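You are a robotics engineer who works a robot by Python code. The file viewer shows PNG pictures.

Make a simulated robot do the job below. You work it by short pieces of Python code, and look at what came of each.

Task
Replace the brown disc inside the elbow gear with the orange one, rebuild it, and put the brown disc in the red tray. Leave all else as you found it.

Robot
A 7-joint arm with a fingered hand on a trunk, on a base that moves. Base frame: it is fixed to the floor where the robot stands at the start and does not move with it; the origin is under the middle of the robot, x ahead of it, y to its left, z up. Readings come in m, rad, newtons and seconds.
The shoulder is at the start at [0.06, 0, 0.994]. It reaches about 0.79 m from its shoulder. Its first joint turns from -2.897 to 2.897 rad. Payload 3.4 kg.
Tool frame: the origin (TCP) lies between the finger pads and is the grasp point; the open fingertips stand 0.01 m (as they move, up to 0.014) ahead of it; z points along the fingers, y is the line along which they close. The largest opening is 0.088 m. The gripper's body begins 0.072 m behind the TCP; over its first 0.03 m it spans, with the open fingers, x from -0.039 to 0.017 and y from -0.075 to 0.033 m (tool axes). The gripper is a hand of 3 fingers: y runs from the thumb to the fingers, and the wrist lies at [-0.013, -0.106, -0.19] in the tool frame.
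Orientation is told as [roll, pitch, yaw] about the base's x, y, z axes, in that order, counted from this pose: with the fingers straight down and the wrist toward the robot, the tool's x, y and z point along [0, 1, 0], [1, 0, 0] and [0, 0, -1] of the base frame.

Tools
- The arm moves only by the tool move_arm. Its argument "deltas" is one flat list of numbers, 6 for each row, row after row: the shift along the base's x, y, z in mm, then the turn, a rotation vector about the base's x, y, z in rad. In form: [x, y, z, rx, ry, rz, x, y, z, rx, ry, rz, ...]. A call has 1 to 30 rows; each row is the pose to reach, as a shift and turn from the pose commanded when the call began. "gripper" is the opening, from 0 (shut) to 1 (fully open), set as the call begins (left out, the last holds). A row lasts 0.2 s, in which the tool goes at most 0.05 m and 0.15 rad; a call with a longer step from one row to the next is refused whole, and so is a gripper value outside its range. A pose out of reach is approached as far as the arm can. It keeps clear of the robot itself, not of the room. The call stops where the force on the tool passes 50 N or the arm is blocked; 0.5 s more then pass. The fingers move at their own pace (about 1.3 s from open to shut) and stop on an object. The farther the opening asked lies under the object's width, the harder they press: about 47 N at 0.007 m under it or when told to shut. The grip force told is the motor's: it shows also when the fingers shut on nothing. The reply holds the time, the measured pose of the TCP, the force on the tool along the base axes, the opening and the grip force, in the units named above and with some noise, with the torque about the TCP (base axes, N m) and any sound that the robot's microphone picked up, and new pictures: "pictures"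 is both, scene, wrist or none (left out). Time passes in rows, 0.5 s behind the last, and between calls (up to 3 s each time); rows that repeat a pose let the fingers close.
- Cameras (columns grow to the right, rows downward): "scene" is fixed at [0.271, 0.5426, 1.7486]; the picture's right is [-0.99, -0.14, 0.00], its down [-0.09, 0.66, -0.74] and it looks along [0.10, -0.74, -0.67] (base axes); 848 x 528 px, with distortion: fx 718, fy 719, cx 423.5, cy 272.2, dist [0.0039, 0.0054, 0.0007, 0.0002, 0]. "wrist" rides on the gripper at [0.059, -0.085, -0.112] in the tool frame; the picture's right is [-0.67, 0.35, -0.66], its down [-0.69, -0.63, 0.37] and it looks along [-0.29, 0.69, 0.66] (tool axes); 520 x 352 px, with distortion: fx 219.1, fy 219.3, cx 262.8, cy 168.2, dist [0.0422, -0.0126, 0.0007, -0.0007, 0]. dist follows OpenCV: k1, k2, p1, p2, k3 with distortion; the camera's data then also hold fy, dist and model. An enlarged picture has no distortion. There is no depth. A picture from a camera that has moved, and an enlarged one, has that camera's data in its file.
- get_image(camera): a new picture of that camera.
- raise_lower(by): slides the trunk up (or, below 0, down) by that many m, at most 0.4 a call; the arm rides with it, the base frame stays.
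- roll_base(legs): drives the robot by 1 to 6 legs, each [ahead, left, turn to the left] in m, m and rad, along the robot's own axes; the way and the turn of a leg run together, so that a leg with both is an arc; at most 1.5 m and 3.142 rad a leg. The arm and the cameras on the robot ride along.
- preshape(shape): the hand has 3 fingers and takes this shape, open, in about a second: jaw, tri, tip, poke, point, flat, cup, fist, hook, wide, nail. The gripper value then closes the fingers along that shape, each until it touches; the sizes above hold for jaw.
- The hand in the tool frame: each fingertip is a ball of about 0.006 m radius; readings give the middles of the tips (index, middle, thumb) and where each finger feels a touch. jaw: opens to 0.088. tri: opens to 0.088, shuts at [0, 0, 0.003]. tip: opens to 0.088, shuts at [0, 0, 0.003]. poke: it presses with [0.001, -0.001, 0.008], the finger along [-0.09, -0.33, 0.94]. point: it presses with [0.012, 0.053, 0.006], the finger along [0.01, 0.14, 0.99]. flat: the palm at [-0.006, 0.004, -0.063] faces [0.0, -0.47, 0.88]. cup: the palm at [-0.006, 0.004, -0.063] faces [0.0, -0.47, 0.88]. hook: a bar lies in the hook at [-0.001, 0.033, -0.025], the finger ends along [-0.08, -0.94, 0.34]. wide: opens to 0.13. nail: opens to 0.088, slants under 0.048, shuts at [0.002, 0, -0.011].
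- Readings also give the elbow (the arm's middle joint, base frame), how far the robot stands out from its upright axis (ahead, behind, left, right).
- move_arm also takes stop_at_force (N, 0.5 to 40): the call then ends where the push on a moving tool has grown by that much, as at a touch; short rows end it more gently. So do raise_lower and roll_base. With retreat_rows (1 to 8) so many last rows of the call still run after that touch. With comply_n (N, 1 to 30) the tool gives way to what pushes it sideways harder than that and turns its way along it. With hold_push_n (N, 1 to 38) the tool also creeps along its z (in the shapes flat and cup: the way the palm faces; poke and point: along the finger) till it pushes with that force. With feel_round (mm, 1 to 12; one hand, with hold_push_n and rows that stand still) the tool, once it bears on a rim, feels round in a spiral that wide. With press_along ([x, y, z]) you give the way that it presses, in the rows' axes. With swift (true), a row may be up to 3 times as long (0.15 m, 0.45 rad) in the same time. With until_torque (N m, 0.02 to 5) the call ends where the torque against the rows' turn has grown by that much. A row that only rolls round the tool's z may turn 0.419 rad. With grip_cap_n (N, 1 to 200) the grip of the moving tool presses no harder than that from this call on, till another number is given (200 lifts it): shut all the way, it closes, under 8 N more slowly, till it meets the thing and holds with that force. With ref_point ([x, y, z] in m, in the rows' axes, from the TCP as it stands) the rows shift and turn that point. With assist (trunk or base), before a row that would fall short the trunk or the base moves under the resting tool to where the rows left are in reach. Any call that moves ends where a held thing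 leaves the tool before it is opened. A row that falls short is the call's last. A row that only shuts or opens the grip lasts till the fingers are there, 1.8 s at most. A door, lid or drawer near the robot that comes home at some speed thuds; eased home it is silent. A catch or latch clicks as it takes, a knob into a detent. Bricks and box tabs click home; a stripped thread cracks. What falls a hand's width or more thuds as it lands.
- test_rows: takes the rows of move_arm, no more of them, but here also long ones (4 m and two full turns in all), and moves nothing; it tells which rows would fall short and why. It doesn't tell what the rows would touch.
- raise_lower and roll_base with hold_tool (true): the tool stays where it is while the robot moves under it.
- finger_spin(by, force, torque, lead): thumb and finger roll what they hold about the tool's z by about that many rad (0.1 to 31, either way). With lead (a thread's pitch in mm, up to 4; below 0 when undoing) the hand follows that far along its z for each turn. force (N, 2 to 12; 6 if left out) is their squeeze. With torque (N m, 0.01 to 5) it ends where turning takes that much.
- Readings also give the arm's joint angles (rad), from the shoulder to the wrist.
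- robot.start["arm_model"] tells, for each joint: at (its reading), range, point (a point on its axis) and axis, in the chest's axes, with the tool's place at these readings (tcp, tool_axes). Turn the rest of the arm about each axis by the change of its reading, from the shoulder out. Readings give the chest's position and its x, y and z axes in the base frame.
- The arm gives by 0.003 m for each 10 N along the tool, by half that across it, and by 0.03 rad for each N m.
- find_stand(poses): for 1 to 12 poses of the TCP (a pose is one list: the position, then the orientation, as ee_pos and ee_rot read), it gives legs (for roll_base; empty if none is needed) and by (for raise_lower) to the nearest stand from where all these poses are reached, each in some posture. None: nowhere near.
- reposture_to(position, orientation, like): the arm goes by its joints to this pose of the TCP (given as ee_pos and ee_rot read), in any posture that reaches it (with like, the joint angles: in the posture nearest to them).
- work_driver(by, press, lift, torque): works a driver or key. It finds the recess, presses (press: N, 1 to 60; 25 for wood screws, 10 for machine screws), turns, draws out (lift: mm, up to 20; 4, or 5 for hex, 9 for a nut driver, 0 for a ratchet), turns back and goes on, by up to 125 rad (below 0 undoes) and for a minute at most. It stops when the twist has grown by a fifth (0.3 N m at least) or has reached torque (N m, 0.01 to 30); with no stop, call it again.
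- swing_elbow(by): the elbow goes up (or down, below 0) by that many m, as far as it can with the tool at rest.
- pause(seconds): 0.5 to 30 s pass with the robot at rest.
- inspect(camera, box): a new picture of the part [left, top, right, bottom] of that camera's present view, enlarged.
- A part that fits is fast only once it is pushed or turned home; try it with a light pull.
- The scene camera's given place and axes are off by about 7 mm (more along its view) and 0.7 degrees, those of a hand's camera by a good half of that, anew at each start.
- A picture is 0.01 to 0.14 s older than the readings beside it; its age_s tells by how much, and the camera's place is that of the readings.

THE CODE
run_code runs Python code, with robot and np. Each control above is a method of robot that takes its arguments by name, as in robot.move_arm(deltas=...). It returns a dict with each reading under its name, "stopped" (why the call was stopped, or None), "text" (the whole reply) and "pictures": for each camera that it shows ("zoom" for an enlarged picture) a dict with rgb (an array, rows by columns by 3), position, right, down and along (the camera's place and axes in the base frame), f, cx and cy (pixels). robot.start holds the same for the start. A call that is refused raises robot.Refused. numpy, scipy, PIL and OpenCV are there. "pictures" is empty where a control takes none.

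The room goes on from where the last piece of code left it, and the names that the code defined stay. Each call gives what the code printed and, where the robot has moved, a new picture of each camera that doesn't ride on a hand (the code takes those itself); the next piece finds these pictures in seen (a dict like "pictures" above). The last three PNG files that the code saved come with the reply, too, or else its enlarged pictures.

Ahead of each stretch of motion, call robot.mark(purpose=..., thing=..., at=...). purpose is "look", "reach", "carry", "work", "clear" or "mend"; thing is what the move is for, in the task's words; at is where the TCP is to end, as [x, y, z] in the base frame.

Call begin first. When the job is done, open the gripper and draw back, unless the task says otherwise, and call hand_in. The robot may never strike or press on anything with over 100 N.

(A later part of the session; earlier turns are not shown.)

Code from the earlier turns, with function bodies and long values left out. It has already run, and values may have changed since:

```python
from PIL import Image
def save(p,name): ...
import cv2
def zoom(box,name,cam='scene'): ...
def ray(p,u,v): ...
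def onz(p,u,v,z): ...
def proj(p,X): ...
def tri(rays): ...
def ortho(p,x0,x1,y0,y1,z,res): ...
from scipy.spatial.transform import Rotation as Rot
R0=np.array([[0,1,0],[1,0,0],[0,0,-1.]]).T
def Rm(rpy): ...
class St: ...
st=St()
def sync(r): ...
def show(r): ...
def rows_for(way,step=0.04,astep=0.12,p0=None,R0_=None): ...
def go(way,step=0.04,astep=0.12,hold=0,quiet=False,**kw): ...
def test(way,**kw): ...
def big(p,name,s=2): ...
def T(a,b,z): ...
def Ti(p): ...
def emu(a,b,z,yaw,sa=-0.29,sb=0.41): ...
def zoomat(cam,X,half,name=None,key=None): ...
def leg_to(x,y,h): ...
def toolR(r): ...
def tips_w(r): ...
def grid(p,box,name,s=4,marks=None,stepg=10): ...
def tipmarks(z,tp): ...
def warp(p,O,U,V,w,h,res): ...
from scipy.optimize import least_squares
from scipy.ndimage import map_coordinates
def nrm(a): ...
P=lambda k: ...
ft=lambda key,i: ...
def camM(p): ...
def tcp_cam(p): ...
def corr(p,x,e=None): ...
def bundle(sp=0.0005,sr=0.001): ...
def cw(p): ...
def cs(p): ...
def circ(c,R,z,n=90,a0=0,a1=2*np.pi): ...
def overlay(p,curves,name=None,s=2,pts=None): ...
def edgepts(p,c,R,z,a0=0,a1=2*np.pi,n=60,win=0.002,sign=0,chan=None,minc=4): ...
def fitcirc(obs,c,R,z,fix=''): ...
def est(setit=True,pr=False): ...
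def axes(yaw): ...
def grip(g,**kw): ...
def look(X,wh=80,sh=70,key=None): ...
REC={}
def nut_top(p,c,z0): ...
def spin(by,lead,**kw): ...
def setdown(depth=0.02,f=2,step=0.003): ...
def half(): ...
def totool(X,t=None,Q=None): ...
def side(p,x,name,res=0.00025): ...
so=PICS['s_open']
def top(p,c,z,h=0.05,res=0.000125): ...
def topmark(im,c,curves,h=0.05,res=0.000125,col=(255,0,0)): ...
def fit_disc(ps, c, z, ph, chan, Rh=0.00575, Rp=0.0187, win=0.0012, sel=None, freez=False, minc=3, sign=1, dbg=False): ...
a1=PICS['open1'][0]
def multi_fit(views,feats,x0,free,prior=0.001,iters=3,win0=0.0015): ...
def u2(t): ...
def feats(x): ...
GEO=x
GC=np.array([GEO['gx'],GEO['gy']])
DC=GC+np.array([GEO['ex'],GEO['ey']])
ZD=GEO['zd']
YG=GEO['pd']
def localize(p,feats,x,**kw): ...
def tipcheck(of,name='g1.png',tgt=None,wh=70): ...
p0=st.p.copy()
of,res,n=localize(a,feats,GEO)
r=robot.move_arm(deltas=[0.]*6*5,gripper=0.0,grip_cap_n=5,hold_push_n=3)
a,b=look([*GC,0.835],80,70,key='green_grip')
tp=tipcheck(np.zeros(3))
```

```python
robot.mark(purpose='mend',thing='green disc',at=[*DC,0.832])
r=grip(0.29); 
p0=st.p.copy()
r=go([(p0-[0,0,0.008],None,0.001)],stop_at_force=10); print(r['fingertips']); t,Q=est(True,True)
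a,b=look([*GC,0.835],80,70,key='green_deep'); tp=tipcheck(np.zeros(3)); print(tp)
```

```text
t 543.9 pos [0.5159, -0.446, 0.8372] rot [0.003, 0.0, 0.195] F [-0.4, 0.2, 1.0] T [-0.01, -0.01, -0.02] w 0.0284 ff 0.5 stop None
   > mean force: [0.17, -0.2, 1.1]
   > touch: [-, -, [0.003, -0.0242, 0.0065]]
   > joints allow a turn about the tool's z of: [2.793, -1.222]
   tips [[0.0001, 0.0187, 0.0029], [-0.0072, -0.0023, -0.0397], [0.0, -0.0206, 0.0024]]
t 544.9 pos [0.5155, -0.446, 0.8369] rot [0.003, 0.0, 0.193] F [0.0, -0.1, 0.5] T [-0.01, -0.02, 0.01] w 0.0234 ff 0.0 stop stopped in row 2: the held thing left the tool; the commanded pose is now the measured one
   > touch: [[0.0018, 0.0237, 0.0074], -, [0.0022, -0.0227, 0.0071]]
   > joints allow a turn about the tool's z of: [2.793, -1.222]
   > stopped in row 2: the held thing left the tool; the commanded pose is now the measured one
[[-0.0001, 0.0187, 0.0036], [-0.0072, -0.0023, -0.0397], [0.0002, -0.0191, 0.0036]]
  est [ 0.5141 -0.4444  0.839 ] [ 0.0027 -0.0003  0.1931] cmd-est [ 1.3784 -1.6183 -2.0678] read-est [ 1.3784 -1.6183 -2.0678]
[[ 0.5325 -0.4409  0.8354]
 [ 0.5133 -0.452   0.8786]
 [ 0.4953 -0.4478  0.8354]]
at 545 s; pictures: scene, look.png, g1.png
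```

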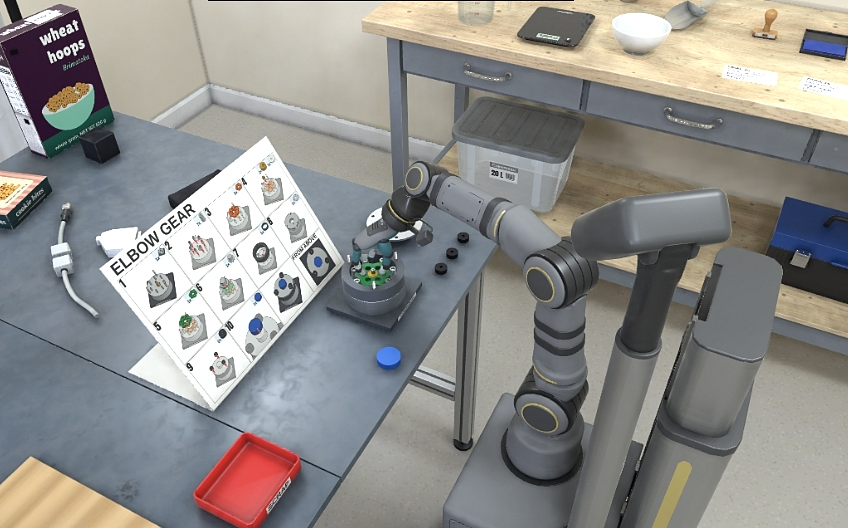

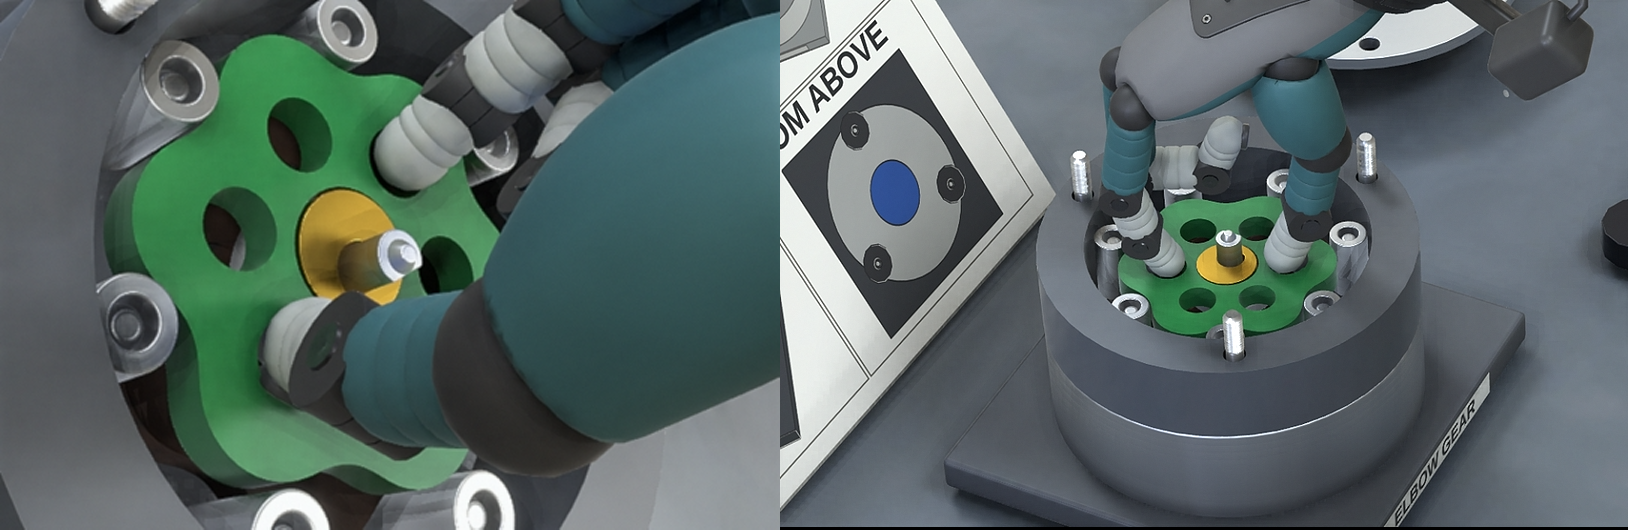

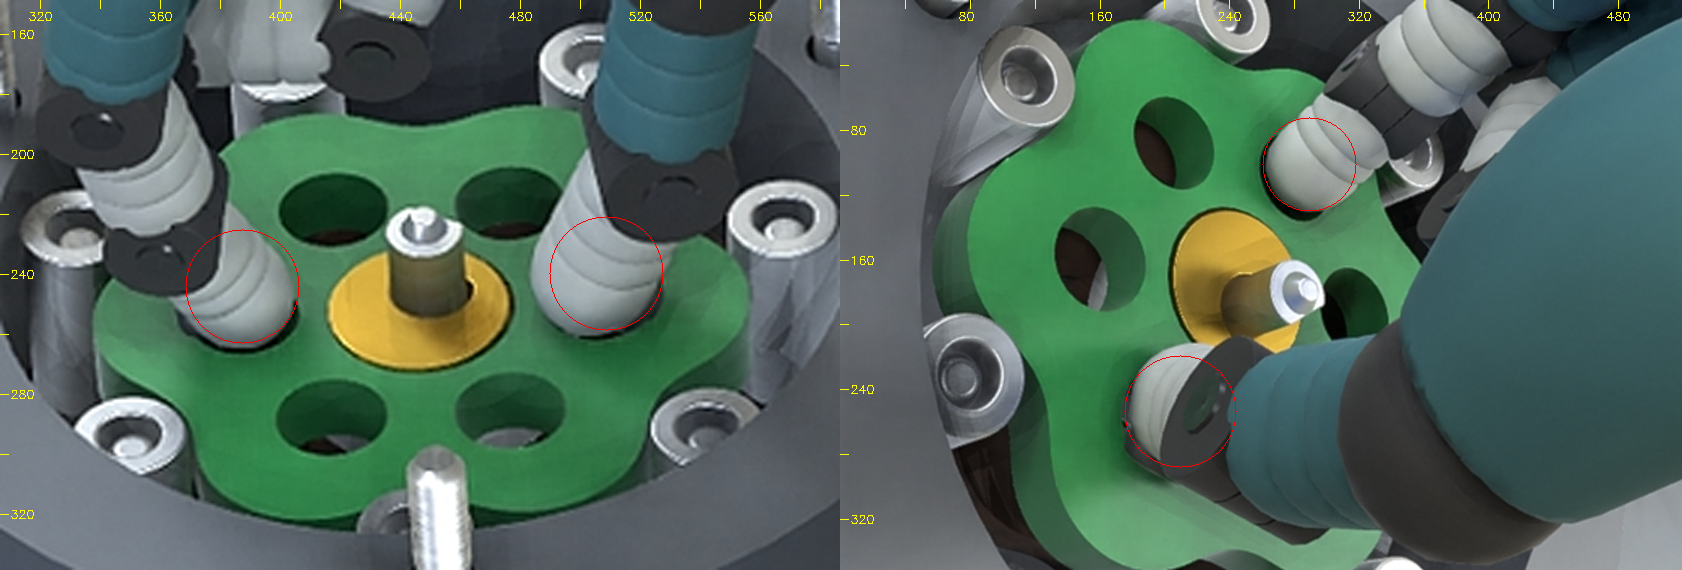

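```python
p0=st.p.copy()
r=go([(p0-[0,0,0.009],None,0.001)],stop_at_force=10); print(r['fingertips']); t,Q=est(True,True)
a,b=look([*GC,0.835],80,70,key='green_deep'); tp=tipcheck(np.zeros(3)); print(tp)
```

```text
t 547.2 pos [0.5164, -0.4458, 0.8367] rot [0.003, 0.0, 0.193] F [1.1, -0.5, 3.4] T [0.0, -0.02, 0.01] w 0.0253 ff 0.1 stop stopped in row 8: the force on the tool changed by as much as was asked; the commanded pose now lies on the row's line, as far along as the tool got
   > touch: [[0.0011, 0.0219, 0.0065], -, [0.0, -0.0229, 0.0059]]
   > joints allow a turn about the tool's z of: [2.793, -1.396]
   > stopped in row 8: the force on the tool changed by as much as was asked; the commanded pose now lies on the row's line, as far along as the tool got
[[0.0005, 0.0183, 0.0022], [-0.0072, -0.0023, -0.0397], [0.0002, -0.0191, 0.0036]]
  est [ 0.5156 -0.4449  0.8367] [ 0.0024 -0.0017  0.1941] cmd-est [ 0.7847 -0.9058  0.0006] read-est [ 0.7847 -0.9058  0.0006]
[[ 0.5335 -0.4409  0.8345]
 [ 0.5147 -0.4525  0.8764]
 [ 0.4968 -0.4484  0.8331]]
at 547 s; pictures: scene, look.png, g1.png
```

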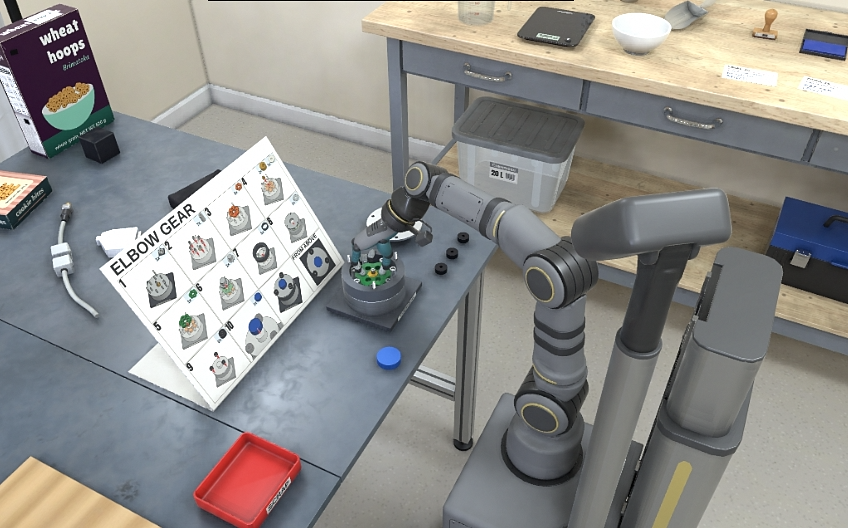

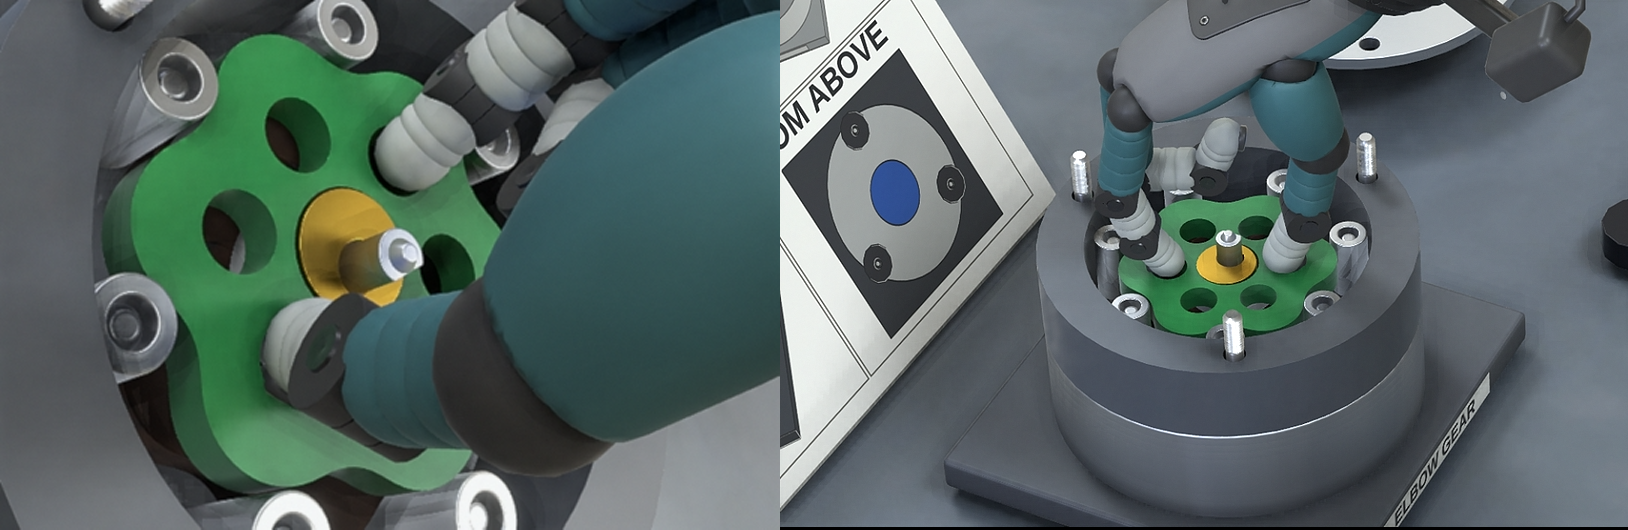

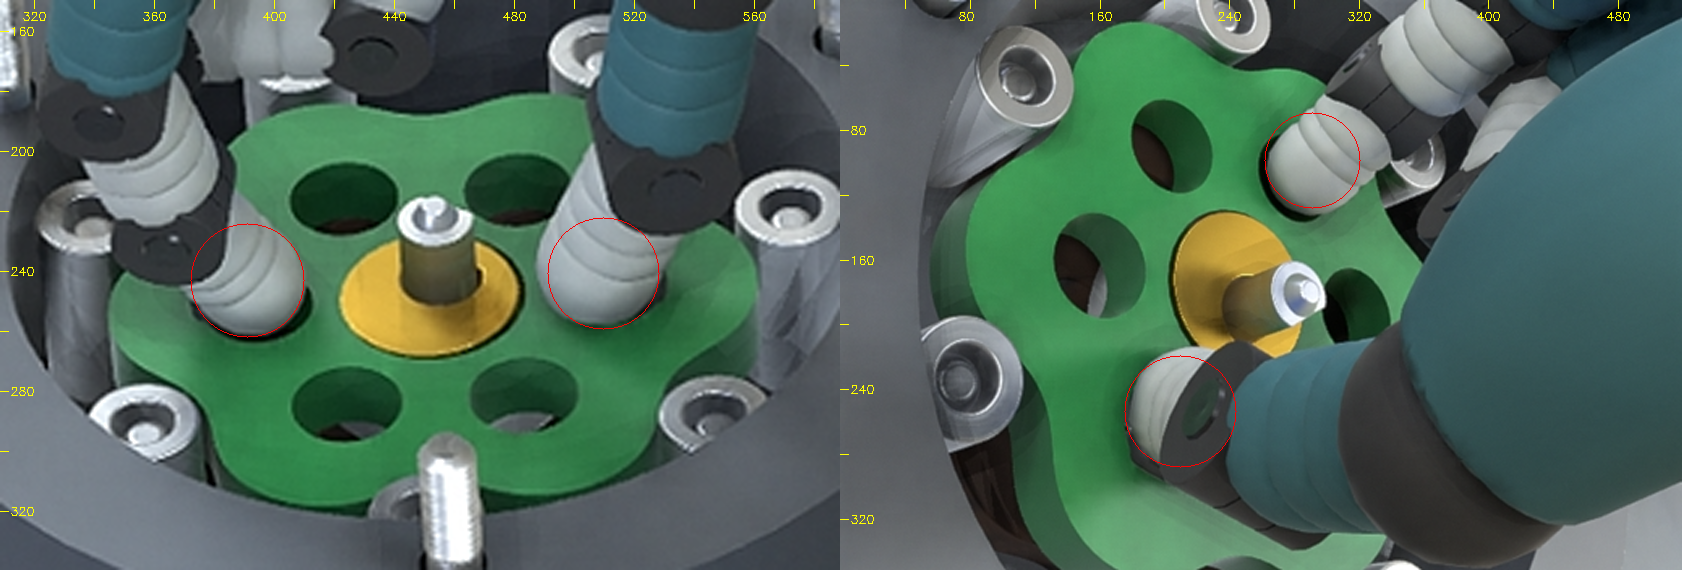

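```python
x=[*GC,0.046,0.8385]
for it in range(3):
    x,res,n=fitcirc([(so,edgepts(so,x[:2],x[2],x[3],win=0.002 if it==0 else 0.001,n=120,minc=2))],GC,x[2],0.8385,fix='z'); print('ring in',x,res,n)
RING=x.copy()
x=[*GC,0.060,0.8385]
for it in range(2):
    x,res,n=fitcirc([(so,edgepts(so,x[:2],x[2],x[3],win=0.001,n=120,minc=2))],GC,x[2],0.8385,fix='z'); print('ring out',x,res,n)
def cyc(c,ph,clr=0.0004,n=720,R=0.038,e=0.0025,rr=0.006,N=7):
    t=np.linspace(0,2*np.pi,n,endpoint=False)
    Pc=np.stack([R*np.cos(t)+e*np.cos(N*t),R*np.sin(t)+e*np.sin(N*t)],1)
    d=np.stack([-R*np.sin(t)-e*N*np.sin(N*t),R*np.cos(t)+e*N*np.cos(N*t)],1); d/=np.linalg.norm(d,axis=1)[:,None]
    nn=np.stack([d[:,1],-d[:,0]],1); Q=Pc-(rr+clr)*nn
    M=np.array([[np.cos(ph),-np.sin(ph)],[np.sin(ph),np.cos(ph)]])
    return np.array(c[:2])+Q@M.T, nn@M.T
ROL=np.array([GC+GEO['Rr']*u2(GEO['pr']+i*2*np.pi/7) for i in range(7)])
prof,nn=cyc(DC,GEO['pd'])
q=dict(a1); q['position']=a1['position']+np.array([1.125,0.817,-0.526])/1000
im=top(q,GC,ZD); topmark(im,GC,[prof[::3],circ(RING[:2],RING[2],0,200)]+[circ(r_,0.006,0,40) for r_ in ROL])
balls=prof+0.0062*nn
cl_r=np.min(np.linalg.norm(balls[:,None]-ROL[None],axis=2),1)-0.0122; cl_w=RING[2]-np.linalg.norm(balls-RING[:2],axis=1)-0.0062
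ok=(cl_r>0)&(cl_w>0); topmark(im,GC,[balls[ok]],col=(0,255,255)); Image.fromarray(im).save('g1.png')
ang=np.arctan2(*(balls-GC).T[::-1])
for i in np.where(ok)[0][::3]: print(i,round(ang[i],3),'roller clr %.1f wall clr %.1f'%(cl_r[i]*1000,cl_w[i]*1000),'normal %.2f'%np.arctan2(nn[i,1],nn[i,0]),(balls[i]-DC)*1000)
```

```text
ring in [ 0.5144 -0.4473  0.0449  0.8385] 0.045104176839450005 117
ring in [ 0.5144 -0.4473  0.0449  0.8385] 0.04717920726381164 118
ring in [ 0.5144 -0.4473  0.0449  0.8385] 0.050794125489452 118
ring out [ 0.5144 -0.4473  0.0598  0.8385] 0.08108520946934275 110
ring out [ 0.5144 -0.4473  0.0598  0.8385] 0.0886814305303199 114
330 2.944 roller clr 0.0 wall clr 1.1 normal 2.64 [-37.5701   4.955 ]
333 2.972 roller clr 1.1 wall clr 0.7 normal 2.70 [-38.0763   3.9606]
336 3.002 roller clr 2.3 wall clr 0.4 normal 2.76 [-38.547    2.8832]
339 3.034 roller clr 3.5 wall clr 0.1 normal 2.83 [-38.9674   1.7263]
425 -2.437 roller clr 0.3 wall clr 5.2 normal -2.59 [-26.0276 -23.9866]
428 -2.419 roller clr 0.9 wall clr 5.1 normal -2.67 [-25.7351 -24.5092]
431 -2.401 roller clr 1.5 wall clr 4.9 normal -2.72 [-25.4572 -25.0873]
434 -2.381 roller clr 2.1 wall clr 4.6 normal -2.74 [-25.1788 -25.7244]
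437 -2.361 roller clr 2.8 wall clr 4.4 normal -2.74 [-24.8845 -26.4219]
440 -2.338 roller clr 3.5 wall clr 4.0 normal -2.73 [-24.5593 -27.1787]
443 -2.314 roller clr 4.2 wall clr 3.7 normal -2.70 [-24.1887 -27.9908]
446 -2.289 roller clr 3.3 wall clr 3.3 normal -2.66 [-23.7596 -28.8516]
449 -2.261 roller clr 2.4 wall clr 3.0 normal -2.61 [-23.2601 -29.7521]
452 -2.232 roller clr 1.3 wall clr 2.6 normal -2.56 [-22.6805 -30.681 ]
455 -2.202 roller clr 0.2 wall clr 2.3 normal -2.50 [-22.0133 -31.6253]
514 -1.519 roller clr 0.8 wall clr 3.4 normal -1.14 [  1.1459 -37.358 ]
517 -1.493 roller clr 1.7 wall clr 3.8 normal -1.10 [  2.012  -36.9395]
520 -1.469 roller clr 2.6 wall clr 4.1 normal -1.07 [  2.8019 -36.5238]
523 -1.447 roller clr 3.3 wall clr 4.4 normal -1.06 [  3.5221 -36.1241]
526 -1.426 roller clr 4.1 wall clr 4.7 normal -1.06 [  4.1816 -35.7524]
529 -1.407 roller clr 3.9 wall clr 5.0 normal -1.08 [  4.7916 -35.4187]
532 -1.388 roller clr 3.3 wall clr 5.1 normal -1.13 [  5.3651 -35.1314]
535 -1.37 roller clr 2.7 wall clr 5.3 normal -1.21 [  5.9162 -34.8969]
538 -1.353 roller clr 2.1 wall clr 5.3 normal -1.31 [  6.4586 -34.7197]
541 -1.336 roller clr 1.6 wall clr 5.3 normal -1.41 [  7.0051 -34.6019]
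544 -1.32 roller clr 1.0 wall clr 5.3 normal -1.51 [  7.5667 -34.5419]
547 -1.302 roller clr 0.4 wall clr 5.1 normal -1.60 [  8.1544 -34.5342]
618 -0.585 roller clr 2.5 wall clr 0.1 normal -0.41 [ 31.4112 -23.6628]
621 -0.552 roller clr 3.6 wall clr 0.3 normal -0.34 [ 31.8818 -22.472 ]
624 -0.52 roller clr 4.7 wall clr 0.6 normal -0.28 [ 32.2569 -21.2996]
627 -0.49 roller clr 3.5 wall clr 0.9 normal -0.22 [ 32.5437 -20.1593]
630 -0.462 roller clr 2.4 wall clr 1.2 normal -0.16 [ 32.7516 -19.0631]
633 -0.435 roller clr 1.3 wall clr 1.6 normal -0.11 [ 32.8919 -18.0207]
636 -0.41 roller clr 0.4 wall clr 1.9 normal -0.07 [ 32.9777 -17.0397]
at 547 s; pictures: g1.png
```

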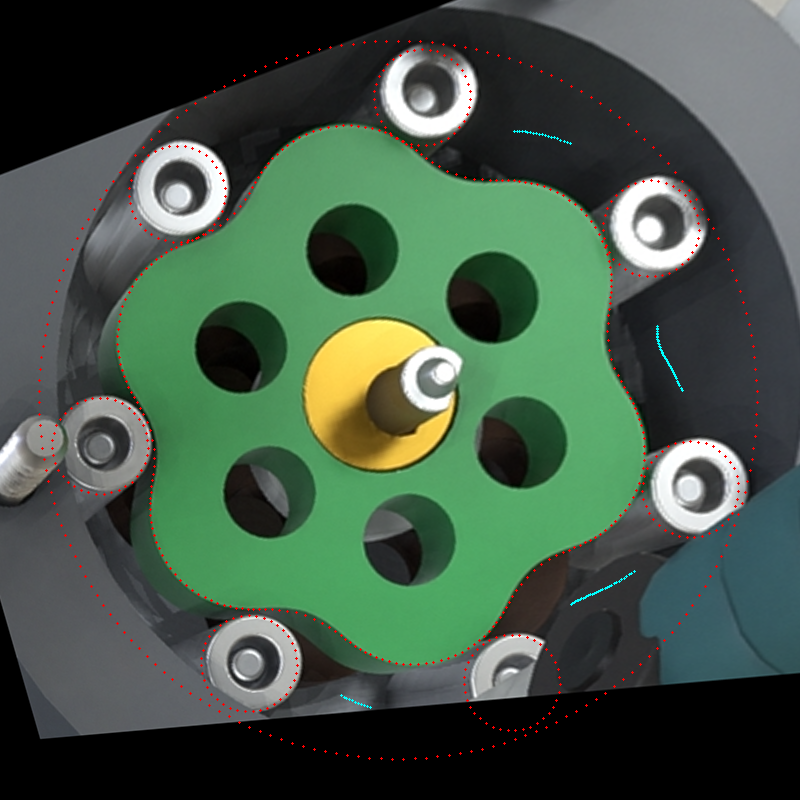

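```python
YRG=-1.40; PIT=0.35
QR=Rm([0,PIT,YRG]); Rt=QR.as_matrix()@R0
pr_=np.r_[RING[:2]+0.0525*u2(YRG),0.828]-Rt@np.array([0,0,0.003]); print(pr_)
RC_T=T(0.165,0.485,0); YR2=-0.825
pr_t=np.r_[RC_T[:2]+0.0525*u2(YR2),0.828-0.049]-(Rm([0,PIT,YR2]).as_matrix()@R0)@np.array([0,0,0.003]); print(pr_t)
test([(st.p+[0,0,0.035],None),(pr_+[0,0,0.04],QR),(pr_,QR),(pr_+[0,0,0.06],QR),(pr_t+[0,0,0.105],[0,PIT,YR2]),(pr_t,[0,PIT,YR2])])
```

```text
[ 0.5235 -0.5001  0.8308]
[ 0.6105 -0.3354  0.7818]
every row is in reach
fingertips at the last pose, as now bent (base frame): [[0.621, -0.348, 0.771], [0.613, -0.349, 0.819], [0.597, -0.323, 0.784]]
at 547 s; pictures: scene
```

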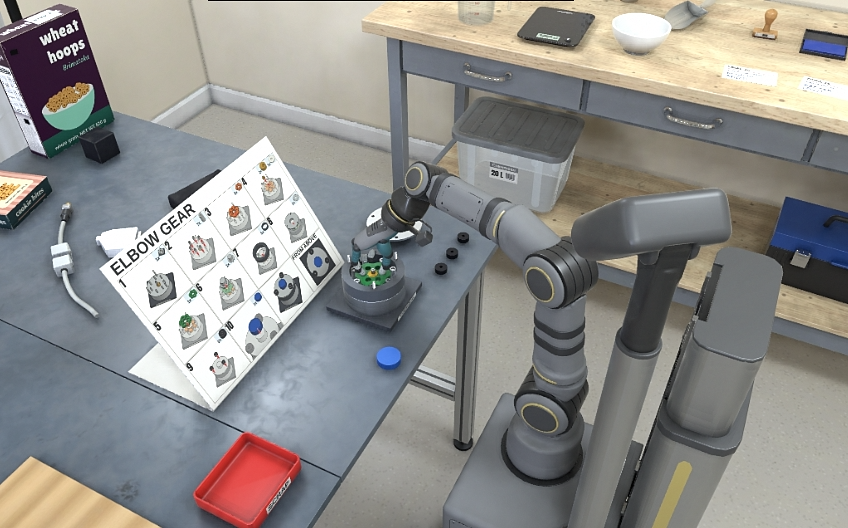

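```python
robot.mark(purpose='reach',thing='ring of the elbow gear',at=list(pr_))
p0=st.p.copy()
r=go([(p0+[0,0,0.006],None,0.006),(p0+[0,0,0.032],None,0.02),(pr_+[0,0,0.042],QR)],astep=0.14)
r=robot.preshape(shape='tri'); st.r=r; print(r['fingertips'])
r=go([(pr_+[0,0,0.022],QR,0.005)],gripper=0.28,hold=1); print(r['fingertips']); t,Q=est(False,True)
a,b=look(pr_+[0,0,0.008],100,70,key='ring_pre')
def feats_r(x): return feats(x)[:7]+[(RING[:2],RING[2],0.8385,dict(n=100,minc=2)),(RING[:2],0.0598,0.8385,dict(n=100,minc=2))]
of,res,n=localize(a,feats_r,GEO); print(of*1000,res,n)
def tipsw(of):
    t,Q=est(False); return t+of+np.array(st.r['fingertips'])@(Q.as_matrix()@R0).T
tp=tipsw(of); print(tp,np.linalg.norm(tp[:,:2]-RING[:2],axis=1),np.arctan2(*(tp[:,:2]-RING[:2]).T[::-1]))
```

```text
t 550.8 pos [0.5232, -0.5012, 0.8717] rot [-0.001, 0.35, -1.398] F [-0.6, 0.1, -0.2] T [-0.02, -0.01, -0.03] w 0.0253 ff 0.1 stop None
   > joints allow a turn about the tool's z of: [0.698, -2.269]
[[0.0059, 0.0459, 0.0034], [-0.0078, 0.0453, 0.0041], [-0.0004, -0.0464, 0.0021]]
t 553.4 pos [0.523, -0.5016, 0.8503] rot [-0.001, 0.35, -1.396] F [0.7, -0.4, 0.1] T [0.0, -0.02, 0.0] w 0.0281 ff 1.9 stop None
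   > joints allow a turn about the tool's z of: [0.698, -2.269]
[[0.0067, 0.0181, 0.0025], [-0.0077, 0.0201, 0.0029], [-0.0002, -0.02, 0.0012]]
  est [ 0.5235 -0.5016  0.8508] [-0.0001  0.3486 -1.3967] cmd-est [0.0544 1.5553 2.01  ] read-est [-0.4912  0.0248 -0.5081]
[-0.3378 -0.3341 -0.0254] 0.23843891064185585 [48]
[[ 0.5326 -0.5167  0.8422]
 [ 0.5187 -0.5209  0.8412]
 [ 0.5196 -0.4831  0.8565]] [0.0717 0.0737 0.0361] [-1.3156 -1.5135 -1.4269]
at 553 s; pictures: scene, look.png
```

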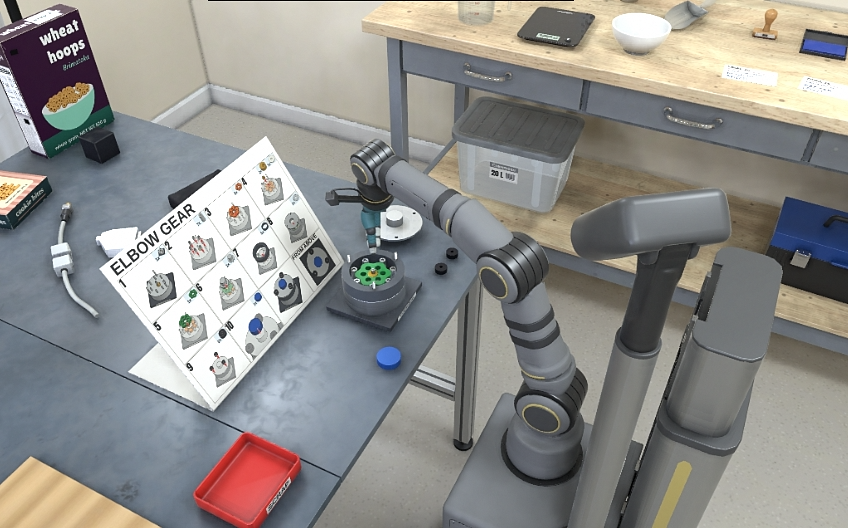

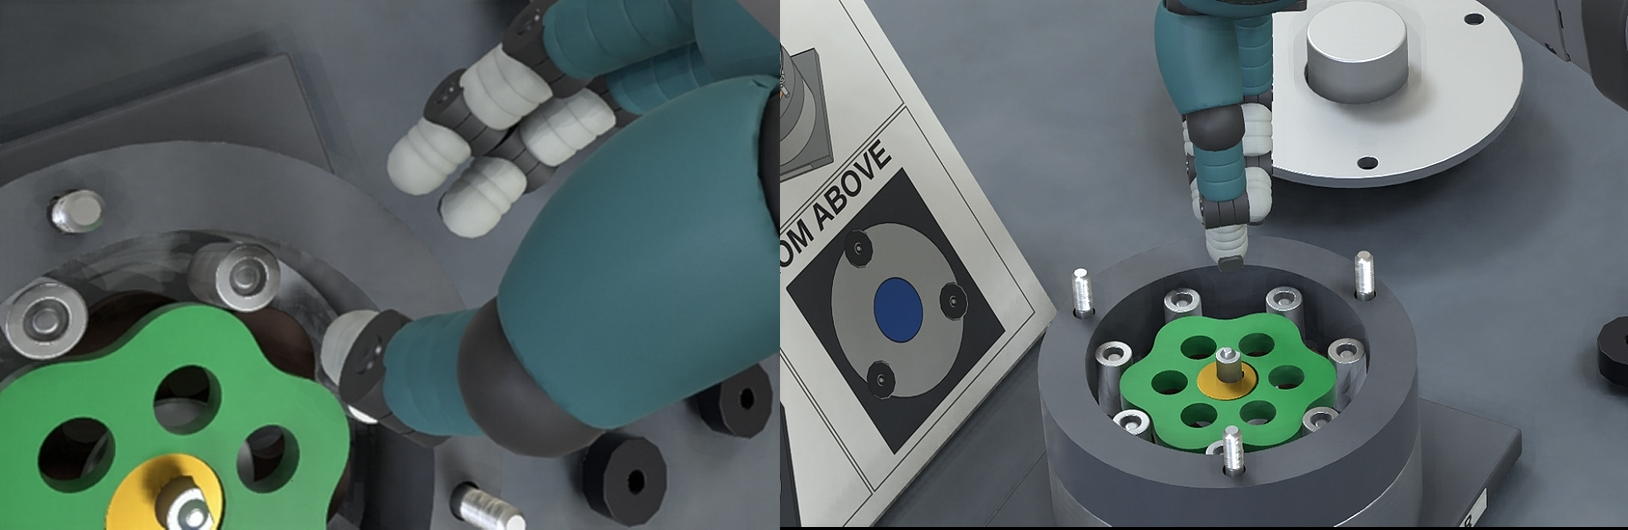

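```python
p0=st.p.copy(); d=np.r_[-0.0012*u2(YRG),-0.0205]
r=go([(p0+d*[1,1,0.4],None,0.004),(p0+d,None,0.003)],stop_at_force=3); print(r['fingertips']); t,Q=est(False,True)
tp=tipsw(np.zeros(3)); print(tp,np.linalg.norm(tp[:,:2]-RING[:2],axis=1))
if not r['stopped']:
    r=grip(0.0,grip_cap_n=16); t,Q=est(False,True)
    tp=tipsw(np.zeros(3)); print(tp,np.linalg.norm(tp[:,:2]-RING[:2],axis=1))
a,b=look(pr_,110,70,key='ring_grip')
```

```text
t 555.4 pos [0.5236, -0.5011, 0.8311] rot [-0.001, 0.35, -1.396] F [-0.1, -0.7, 0.3] T [-0.03, 0.02, 0.0] w 0.026 ff 0.0 stop None
   > joints allow a turn about the tool's z of: [0.873, -2.269]
[[0.0067, 0.0181, 0.0025], [-0.0076, 0.0179, 0.0033], [-0.0001, -0.0191, 0.0019]]
  est [ 0.5229 -0.4984  0.8319] [ 0.0001  0.3493 -1.3972] cmd-est [ 0.4711 -0.4911  0.4513] read-est [ 0.7295 -2.7041 -0.7668]
[[ 0.5323 -0.5131  0.8233]
 [ 0.5181 -0.5152  0.8226]
 [ 0.5196 -0.4801  0.8366]] [0.0682 0.0679 0.0332]
t 556.8 pos [0.5236, -0.5009, 0.8307] rot [-0.001, 0.35, -1.396] F [-0.8, 0.2, -0.5] T [-0.06, 0.0, 0.02] w 0.0123 ff 16.0 stop None
   > mean force: [-0.02, -0.18, 0.05]
   > touch: [[0.0076, 0.01, 0.005], [-0.0048, 0.0115, 0.0068], [-0.0001, -0.0062, 0.001]]
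   > joints allow a turn about the tool's z of: [0.873, -2.269]
   tips [[0.0073, 0.013, 0.004], [-0.0076, 0.014, 0.0037], [-0.0002, -0.0102, 0.0014]]
  est [ 0.5228 -0.4982  0.8315] [-0.0002  0.3489 -1.3974] cmd-est [ 0.5018 -0.7363  0.8188] read-est [ 0.7602 -2.7493 -0.7993]
[[ 0.5319 -0.5076  0.8233]
 [ 0.5174 -0.5112  0.8232]
 [ 0.5209 -0.4883  0.8337]] [0.0627 0.0639 0.0415]
at 557 s; pictures: scene, look.png
```

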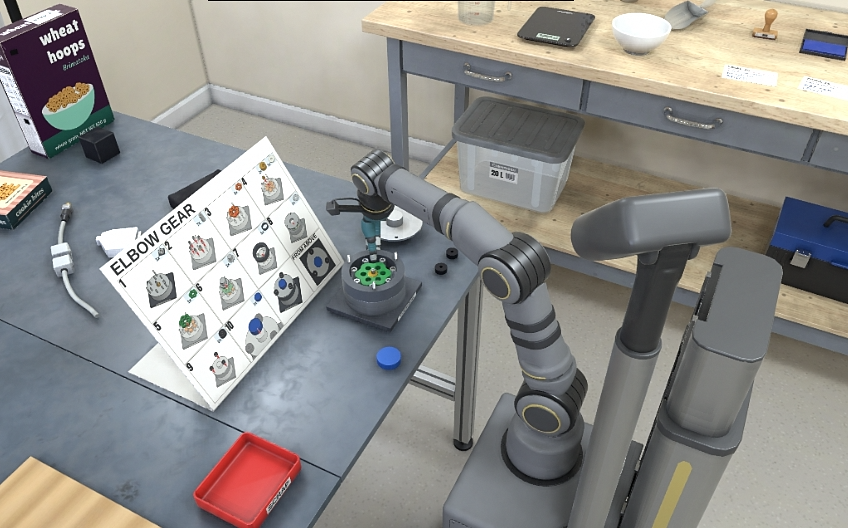

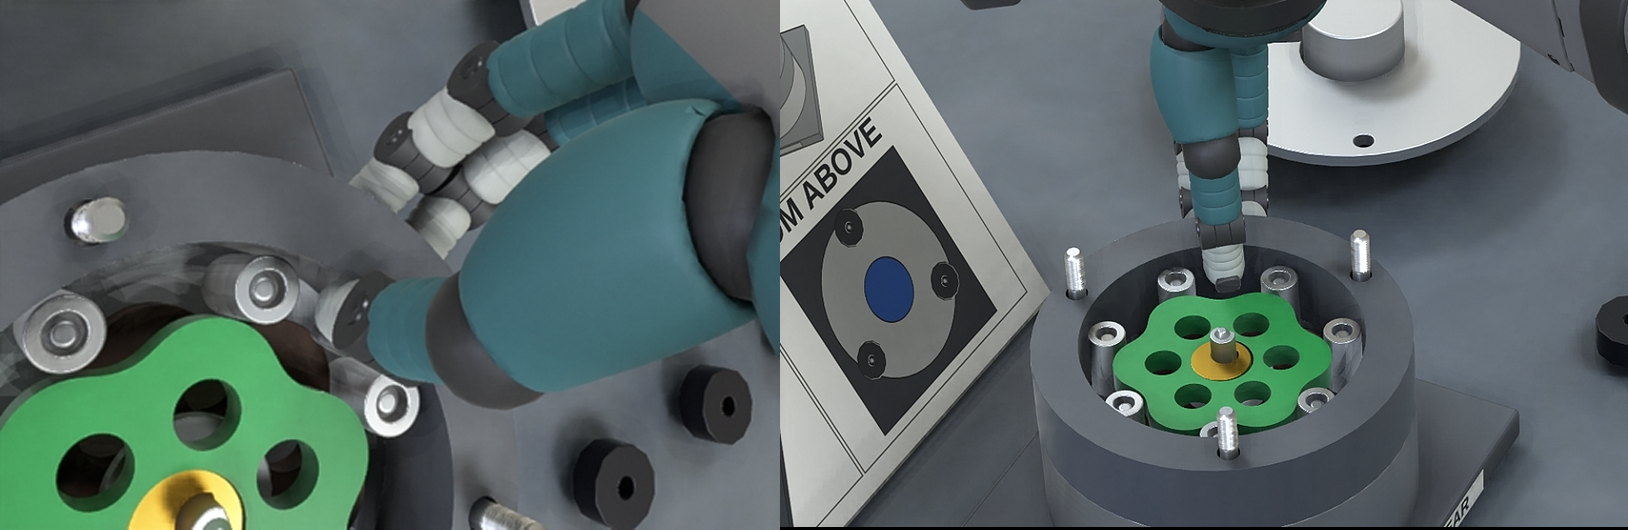

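```python
t,Q=est(False); REC['ring_pick']=(t.copy(),Q,st.p.copy(),st.R,st.r['fingertips'])
robot.mark(purpose='carry',thing='ring',at=list(pr_t))
p0=st.p.copy()
r=go([(p0+[0,0,0.012],None,0.002)],stop_at_force=10,hold=2); print(r['fingertips']); est(False,True)
a,b=look(pr_+[0,0,0.01],110,70,key='ring_up1')
def edge3(p,pts,nrm,win,sign=0,chan=None,minc=3):
    g=p['rgb'].astype(np.float32); g=g.mean(2) if chan is None else g@np.array(chan,np.float32)
    g=cv2.GaussianBlur(g,(0,0),0.9); rs=np.linspace(-win,win,41)
    L=pts[:,None]+rs[None,:,None]*nrm[:,None]; uv=proj(p,L.reshape(-1,3)).reshape(len(pts),41,2)
    ok=(uv.min((1,2))>2)&(uv[...,0].max(1)<g.shape[1]-3)&(uv[...,1].max(1)<g.shape[0]-3)&((pts-p['position'])@p['along']>0.02)
    v=map_coordinates(g,[uv[...,1].ravel(),uv[...,0].ravel()],order=3,mode='nearest').reshape(len(pts),41)
    d=np.gradient(v,axis=1)/np.linalg.norm(uv[:,1]-uv[:,0],axis=1)[:,None]; d=np.abs(d) if sign==0 else d*sign
    i=d.argmax(1); ar=np.arange(len(pts)); ok&=(i>1)&(i<39)&(d[ar,i]>minc)
    return ok,uv[ar,i]
def ringpts(c,R,z,n=90,inward=False,a0=0,a1=2*np.pi,**kw):
    t=np.linspace(a0,a1,n,endpoint=False); N=np.stack([np.cos(t),np.sin(t),0*t],1)
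    return (np.r_[c[:2],z]+R*N,N,kw)
def rigid(views,model,x0,free=(0,1,2,3,4,5),wins=(0.003,0.0015,0.0008,0.0006),prior=None):
    """model: list of (pts,normals,kw) in the part's frame; x=(xyz,rx,ry,yaw)"""
    x=np.array(x0,float); free=list(free)
    Rx=lambda x:(Rot.from_rotvec([x[3],x[4],0])*Rot.from_rotvec([0,0,x[5]])).as_matrix()
    for w in wins:
        dat=[]
        for p in views:
            for pts,N,kw in model:
                kw=dict(kw); vis=kw.pop('facing',False)
                R=Rx(x); Pw=pts@R.T+x[:3]; Nw=N@R.T; ok,uv=edge3(p,Pw,Nw,w,**kw)
                if vis: ok&=(np.sum((p['position']-Pw)*Nw,1)*vis>0.25*np.linalg.norm((p['position']-Pw)[:,:2],axis=1))
                for j in np.where(ok)[0]:
                    o,d=ray(p,*uv[j]); dat.append((*pts[j],*np.cross([0,0,1.],N[j]),*o,*d))
        dat=np.array(dat)
        def f(y):
            xx=x.copy(); xx[free]=y; R=Rx(xx); Pw=dat[:,:3]@R.T+xx[:3]; Tw=dat[:,3:6]@R.T
            n=np.cross(Tw,dat[:,9:12]); n/=np.linalg.norm(n,axis=1)[:,None]
            res=np.sum((Pw-dat[:,6:9])*n,1)*1000
            return res if prior is None else np.r_[res,0.15*(xx-np.array(x0))/np.array(prior)]
        sol=least_squares(f,x[free],loss='cauchy',f_scale=0.15,x_scale=np.array([1e-3]*3+[0.02]*3)[free]); x[free]=sol.x
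    return x,float(np.median(np.abs(sol.fun))),len(dat)
def draw(p,model,x,name=None,s=1.5):
    R=(Rot.from_rotvec([x[3],x[4],0])*Rot.from_rotvec([0,0,x[5]])).as_matrix()
    return overlay(p,[m_[0]@R.T+x[:3] for m_ in model],name,s)
RINGM=[ringpts([0,0],0.0449,0,120,minc=1.5),ringpts([0,0],0.0598,0,150,minc=1.5),ringpts([0,0],0.0598,-0.0275,100,minc=2,facing=1)]
x,res,n=rigid([b],RINGM,[*RING[:2],0.8385+0.010,0,0,0],free=(0,1,2,3,4)); print(x,res,n); draw(b,RINGM,x,'g1.png')
```

```text
t 558.5 pos [0.5247, -0.4997, 0.8419] rot [-0.002, 0.345, -1.399] F [0.6, 0.3, -3.9] T [-0.17, -0.02, -0.01] w 0.0117 ff 15.6 stop None
   > mean force: [0.12, 0.14, -3.5]
   > touch: [[0.0068, 0.0088, 0.0042], [-0.0054, 0.0105, 0.0081], [-0.0007, -0.0071, 0.0003]]
   > joints allow a turn about the tool's z of: [0.873, -2.269]
[[0.008, 0.0124, 0.0027], [-0.0084, 0.0124, 0.0033], [-0.0002, -0.0102, 0.0014]]
  est [ 0.5235 -0.4998  0.8431] [-0.0009  0.3437 -1.3967] cmd-est [-0.1716  0.9102  1.26  ] read-est [ 1.1867  0.0972 -1.1581]
[ 0.5145 -0.4478  0.8465 -0.0337 -0.0141  0.    ] 0.04233938538517057 256
at 559 s; pictures: scene, look.png, g1.png
```

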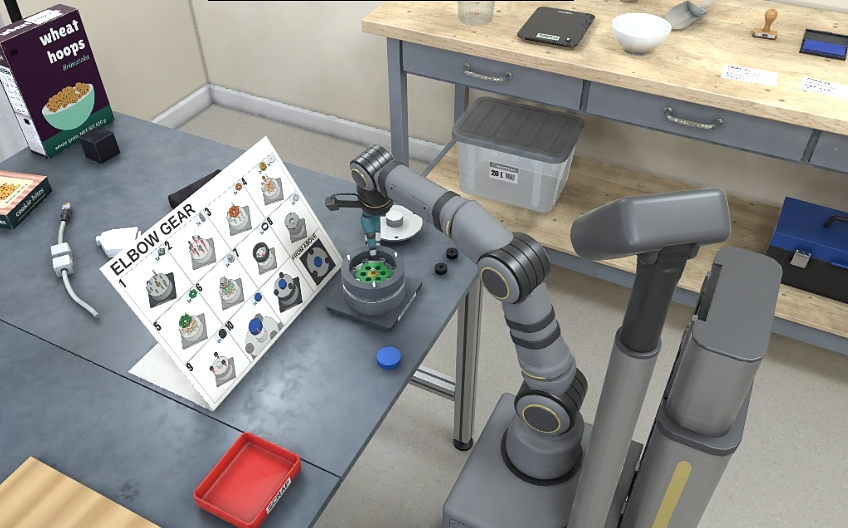

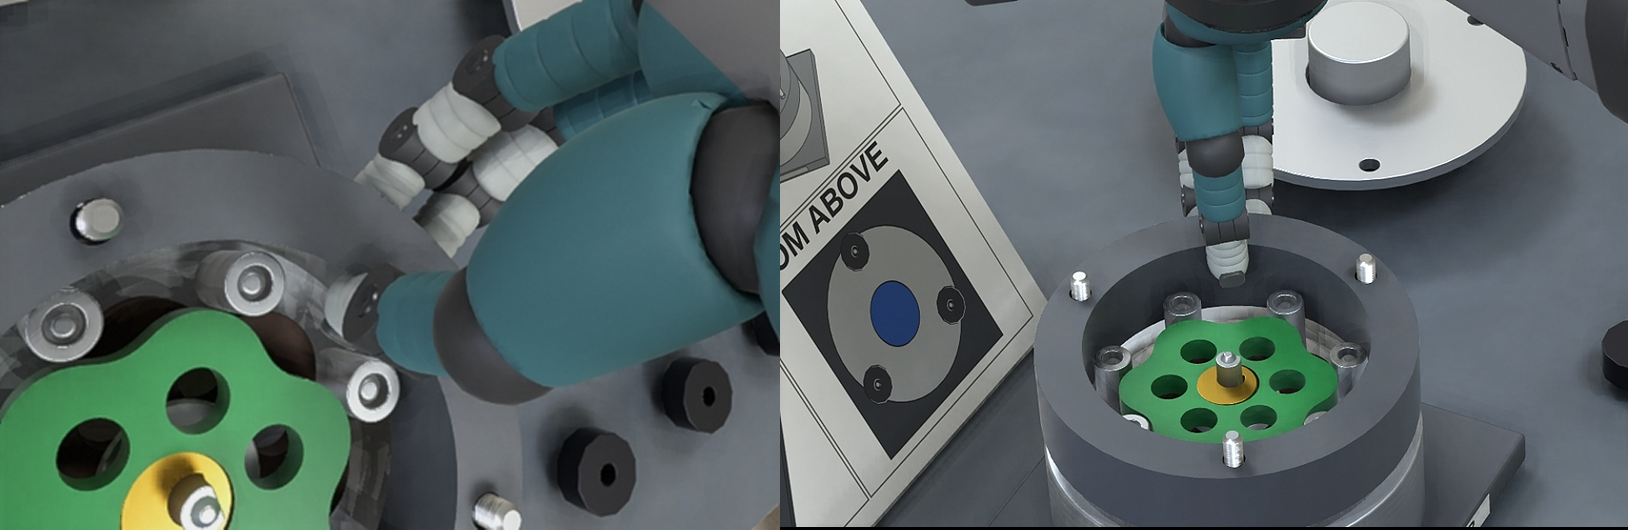

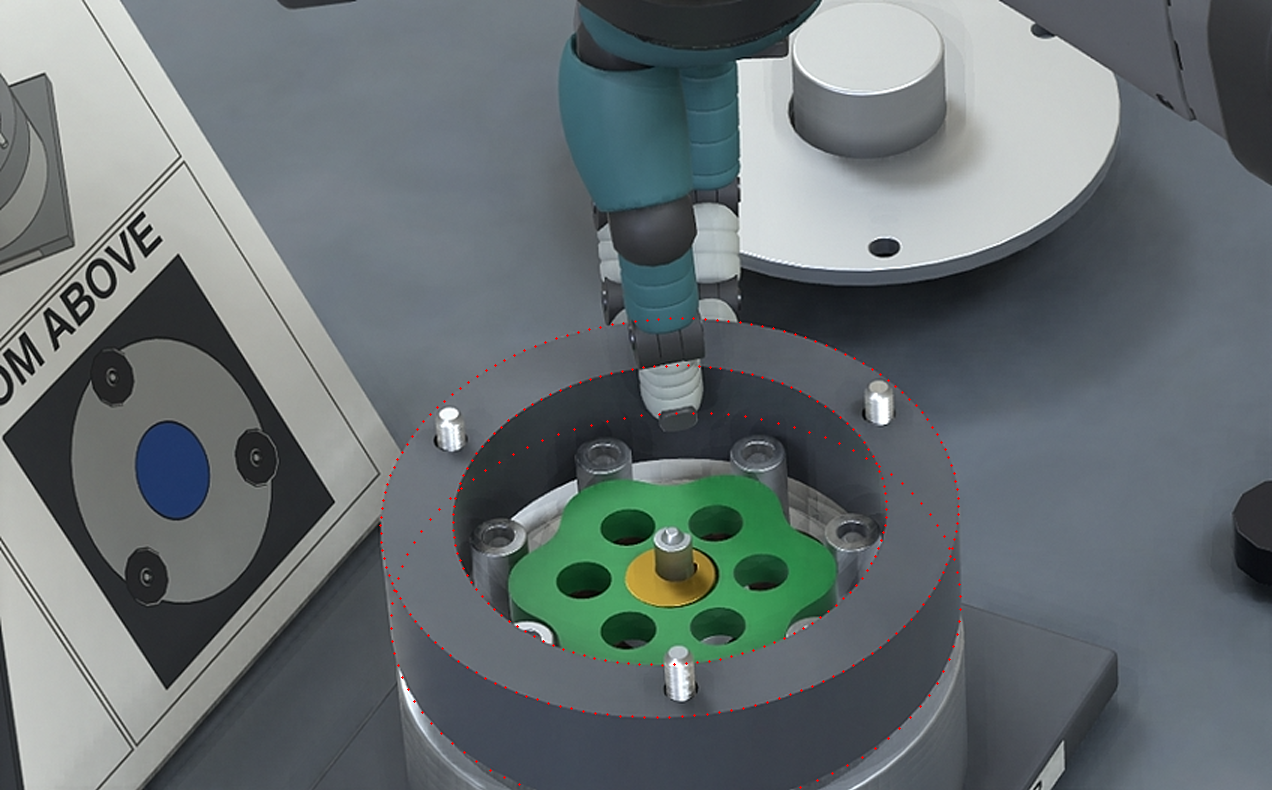

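```python
def level(x,cz=-0.014,yaw=0.0):
    """hand pose that turns the held part level about its own middle"""
    Rc=Rot.from_rotvec([0,0,yaw])*Rot.from_rotvec([-x[3],-x[4],0]); C=x[:3]+Rot.from_rotvec([x[3],x[4],0]).apply([0,0,cz])
    return C+Rc.apply(st.p-C), Rc*st.R
p1,Q1=level(x)
r=go([(p1+[0,0,0.005],Q1,0.003),(p1+[0,0,0.045],Q1,0.004)],stop_at_force=8); print(r['fingertips']); est(False,True)
a,b=look(pr_+[0,0.02,0.05],110,75,key='ring_up2')
x2,res,n=rigid([b],RINGM,[*RING[:2],x[2]+0.045,0,0,0],free=(0,1,2,3,4),wins=(0.004,0.003,0.0015,0.0008)); print(x2,res,n); draw(b,RINGM,x2,'g1.png')
```

```text
t 561.3 pos [0.5236, -0.4991, 0.885] rot [-0.01, 0.385, -1.402] F [0.1, 0.8, -3.8] T [-0.17, -0.04, 0.0] w 0.0117 ff 16.0 stop None
   > touch: [[0.0065, 0.0093, 0.0042], [-0.0057, 0.0112, 0.0076], [0.0002, -0.0075, 0.0002]]
   > joints allow a turn about the tool's z of: [0.524, -2.094]
[[0.008, 0.0124, 0.0027], [-0.0084, 0.0124, 0.0033], [-0.0002, -0.0102, 0.0014]]
  est [ 0.5239 -0.4997  0.8869] [-0.0086  0.3836 -1.3996] cmd-est [-0.4435  0.4232  0.5798] read-est [-0.3386  0.5777 -1.9035]
[ 0.5138 -0.4487  0.8919  0.0052  0.0052  0.    ] 0.05396705322019413 272
at 561 s; pictures: scene, look.png, g1.png
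```

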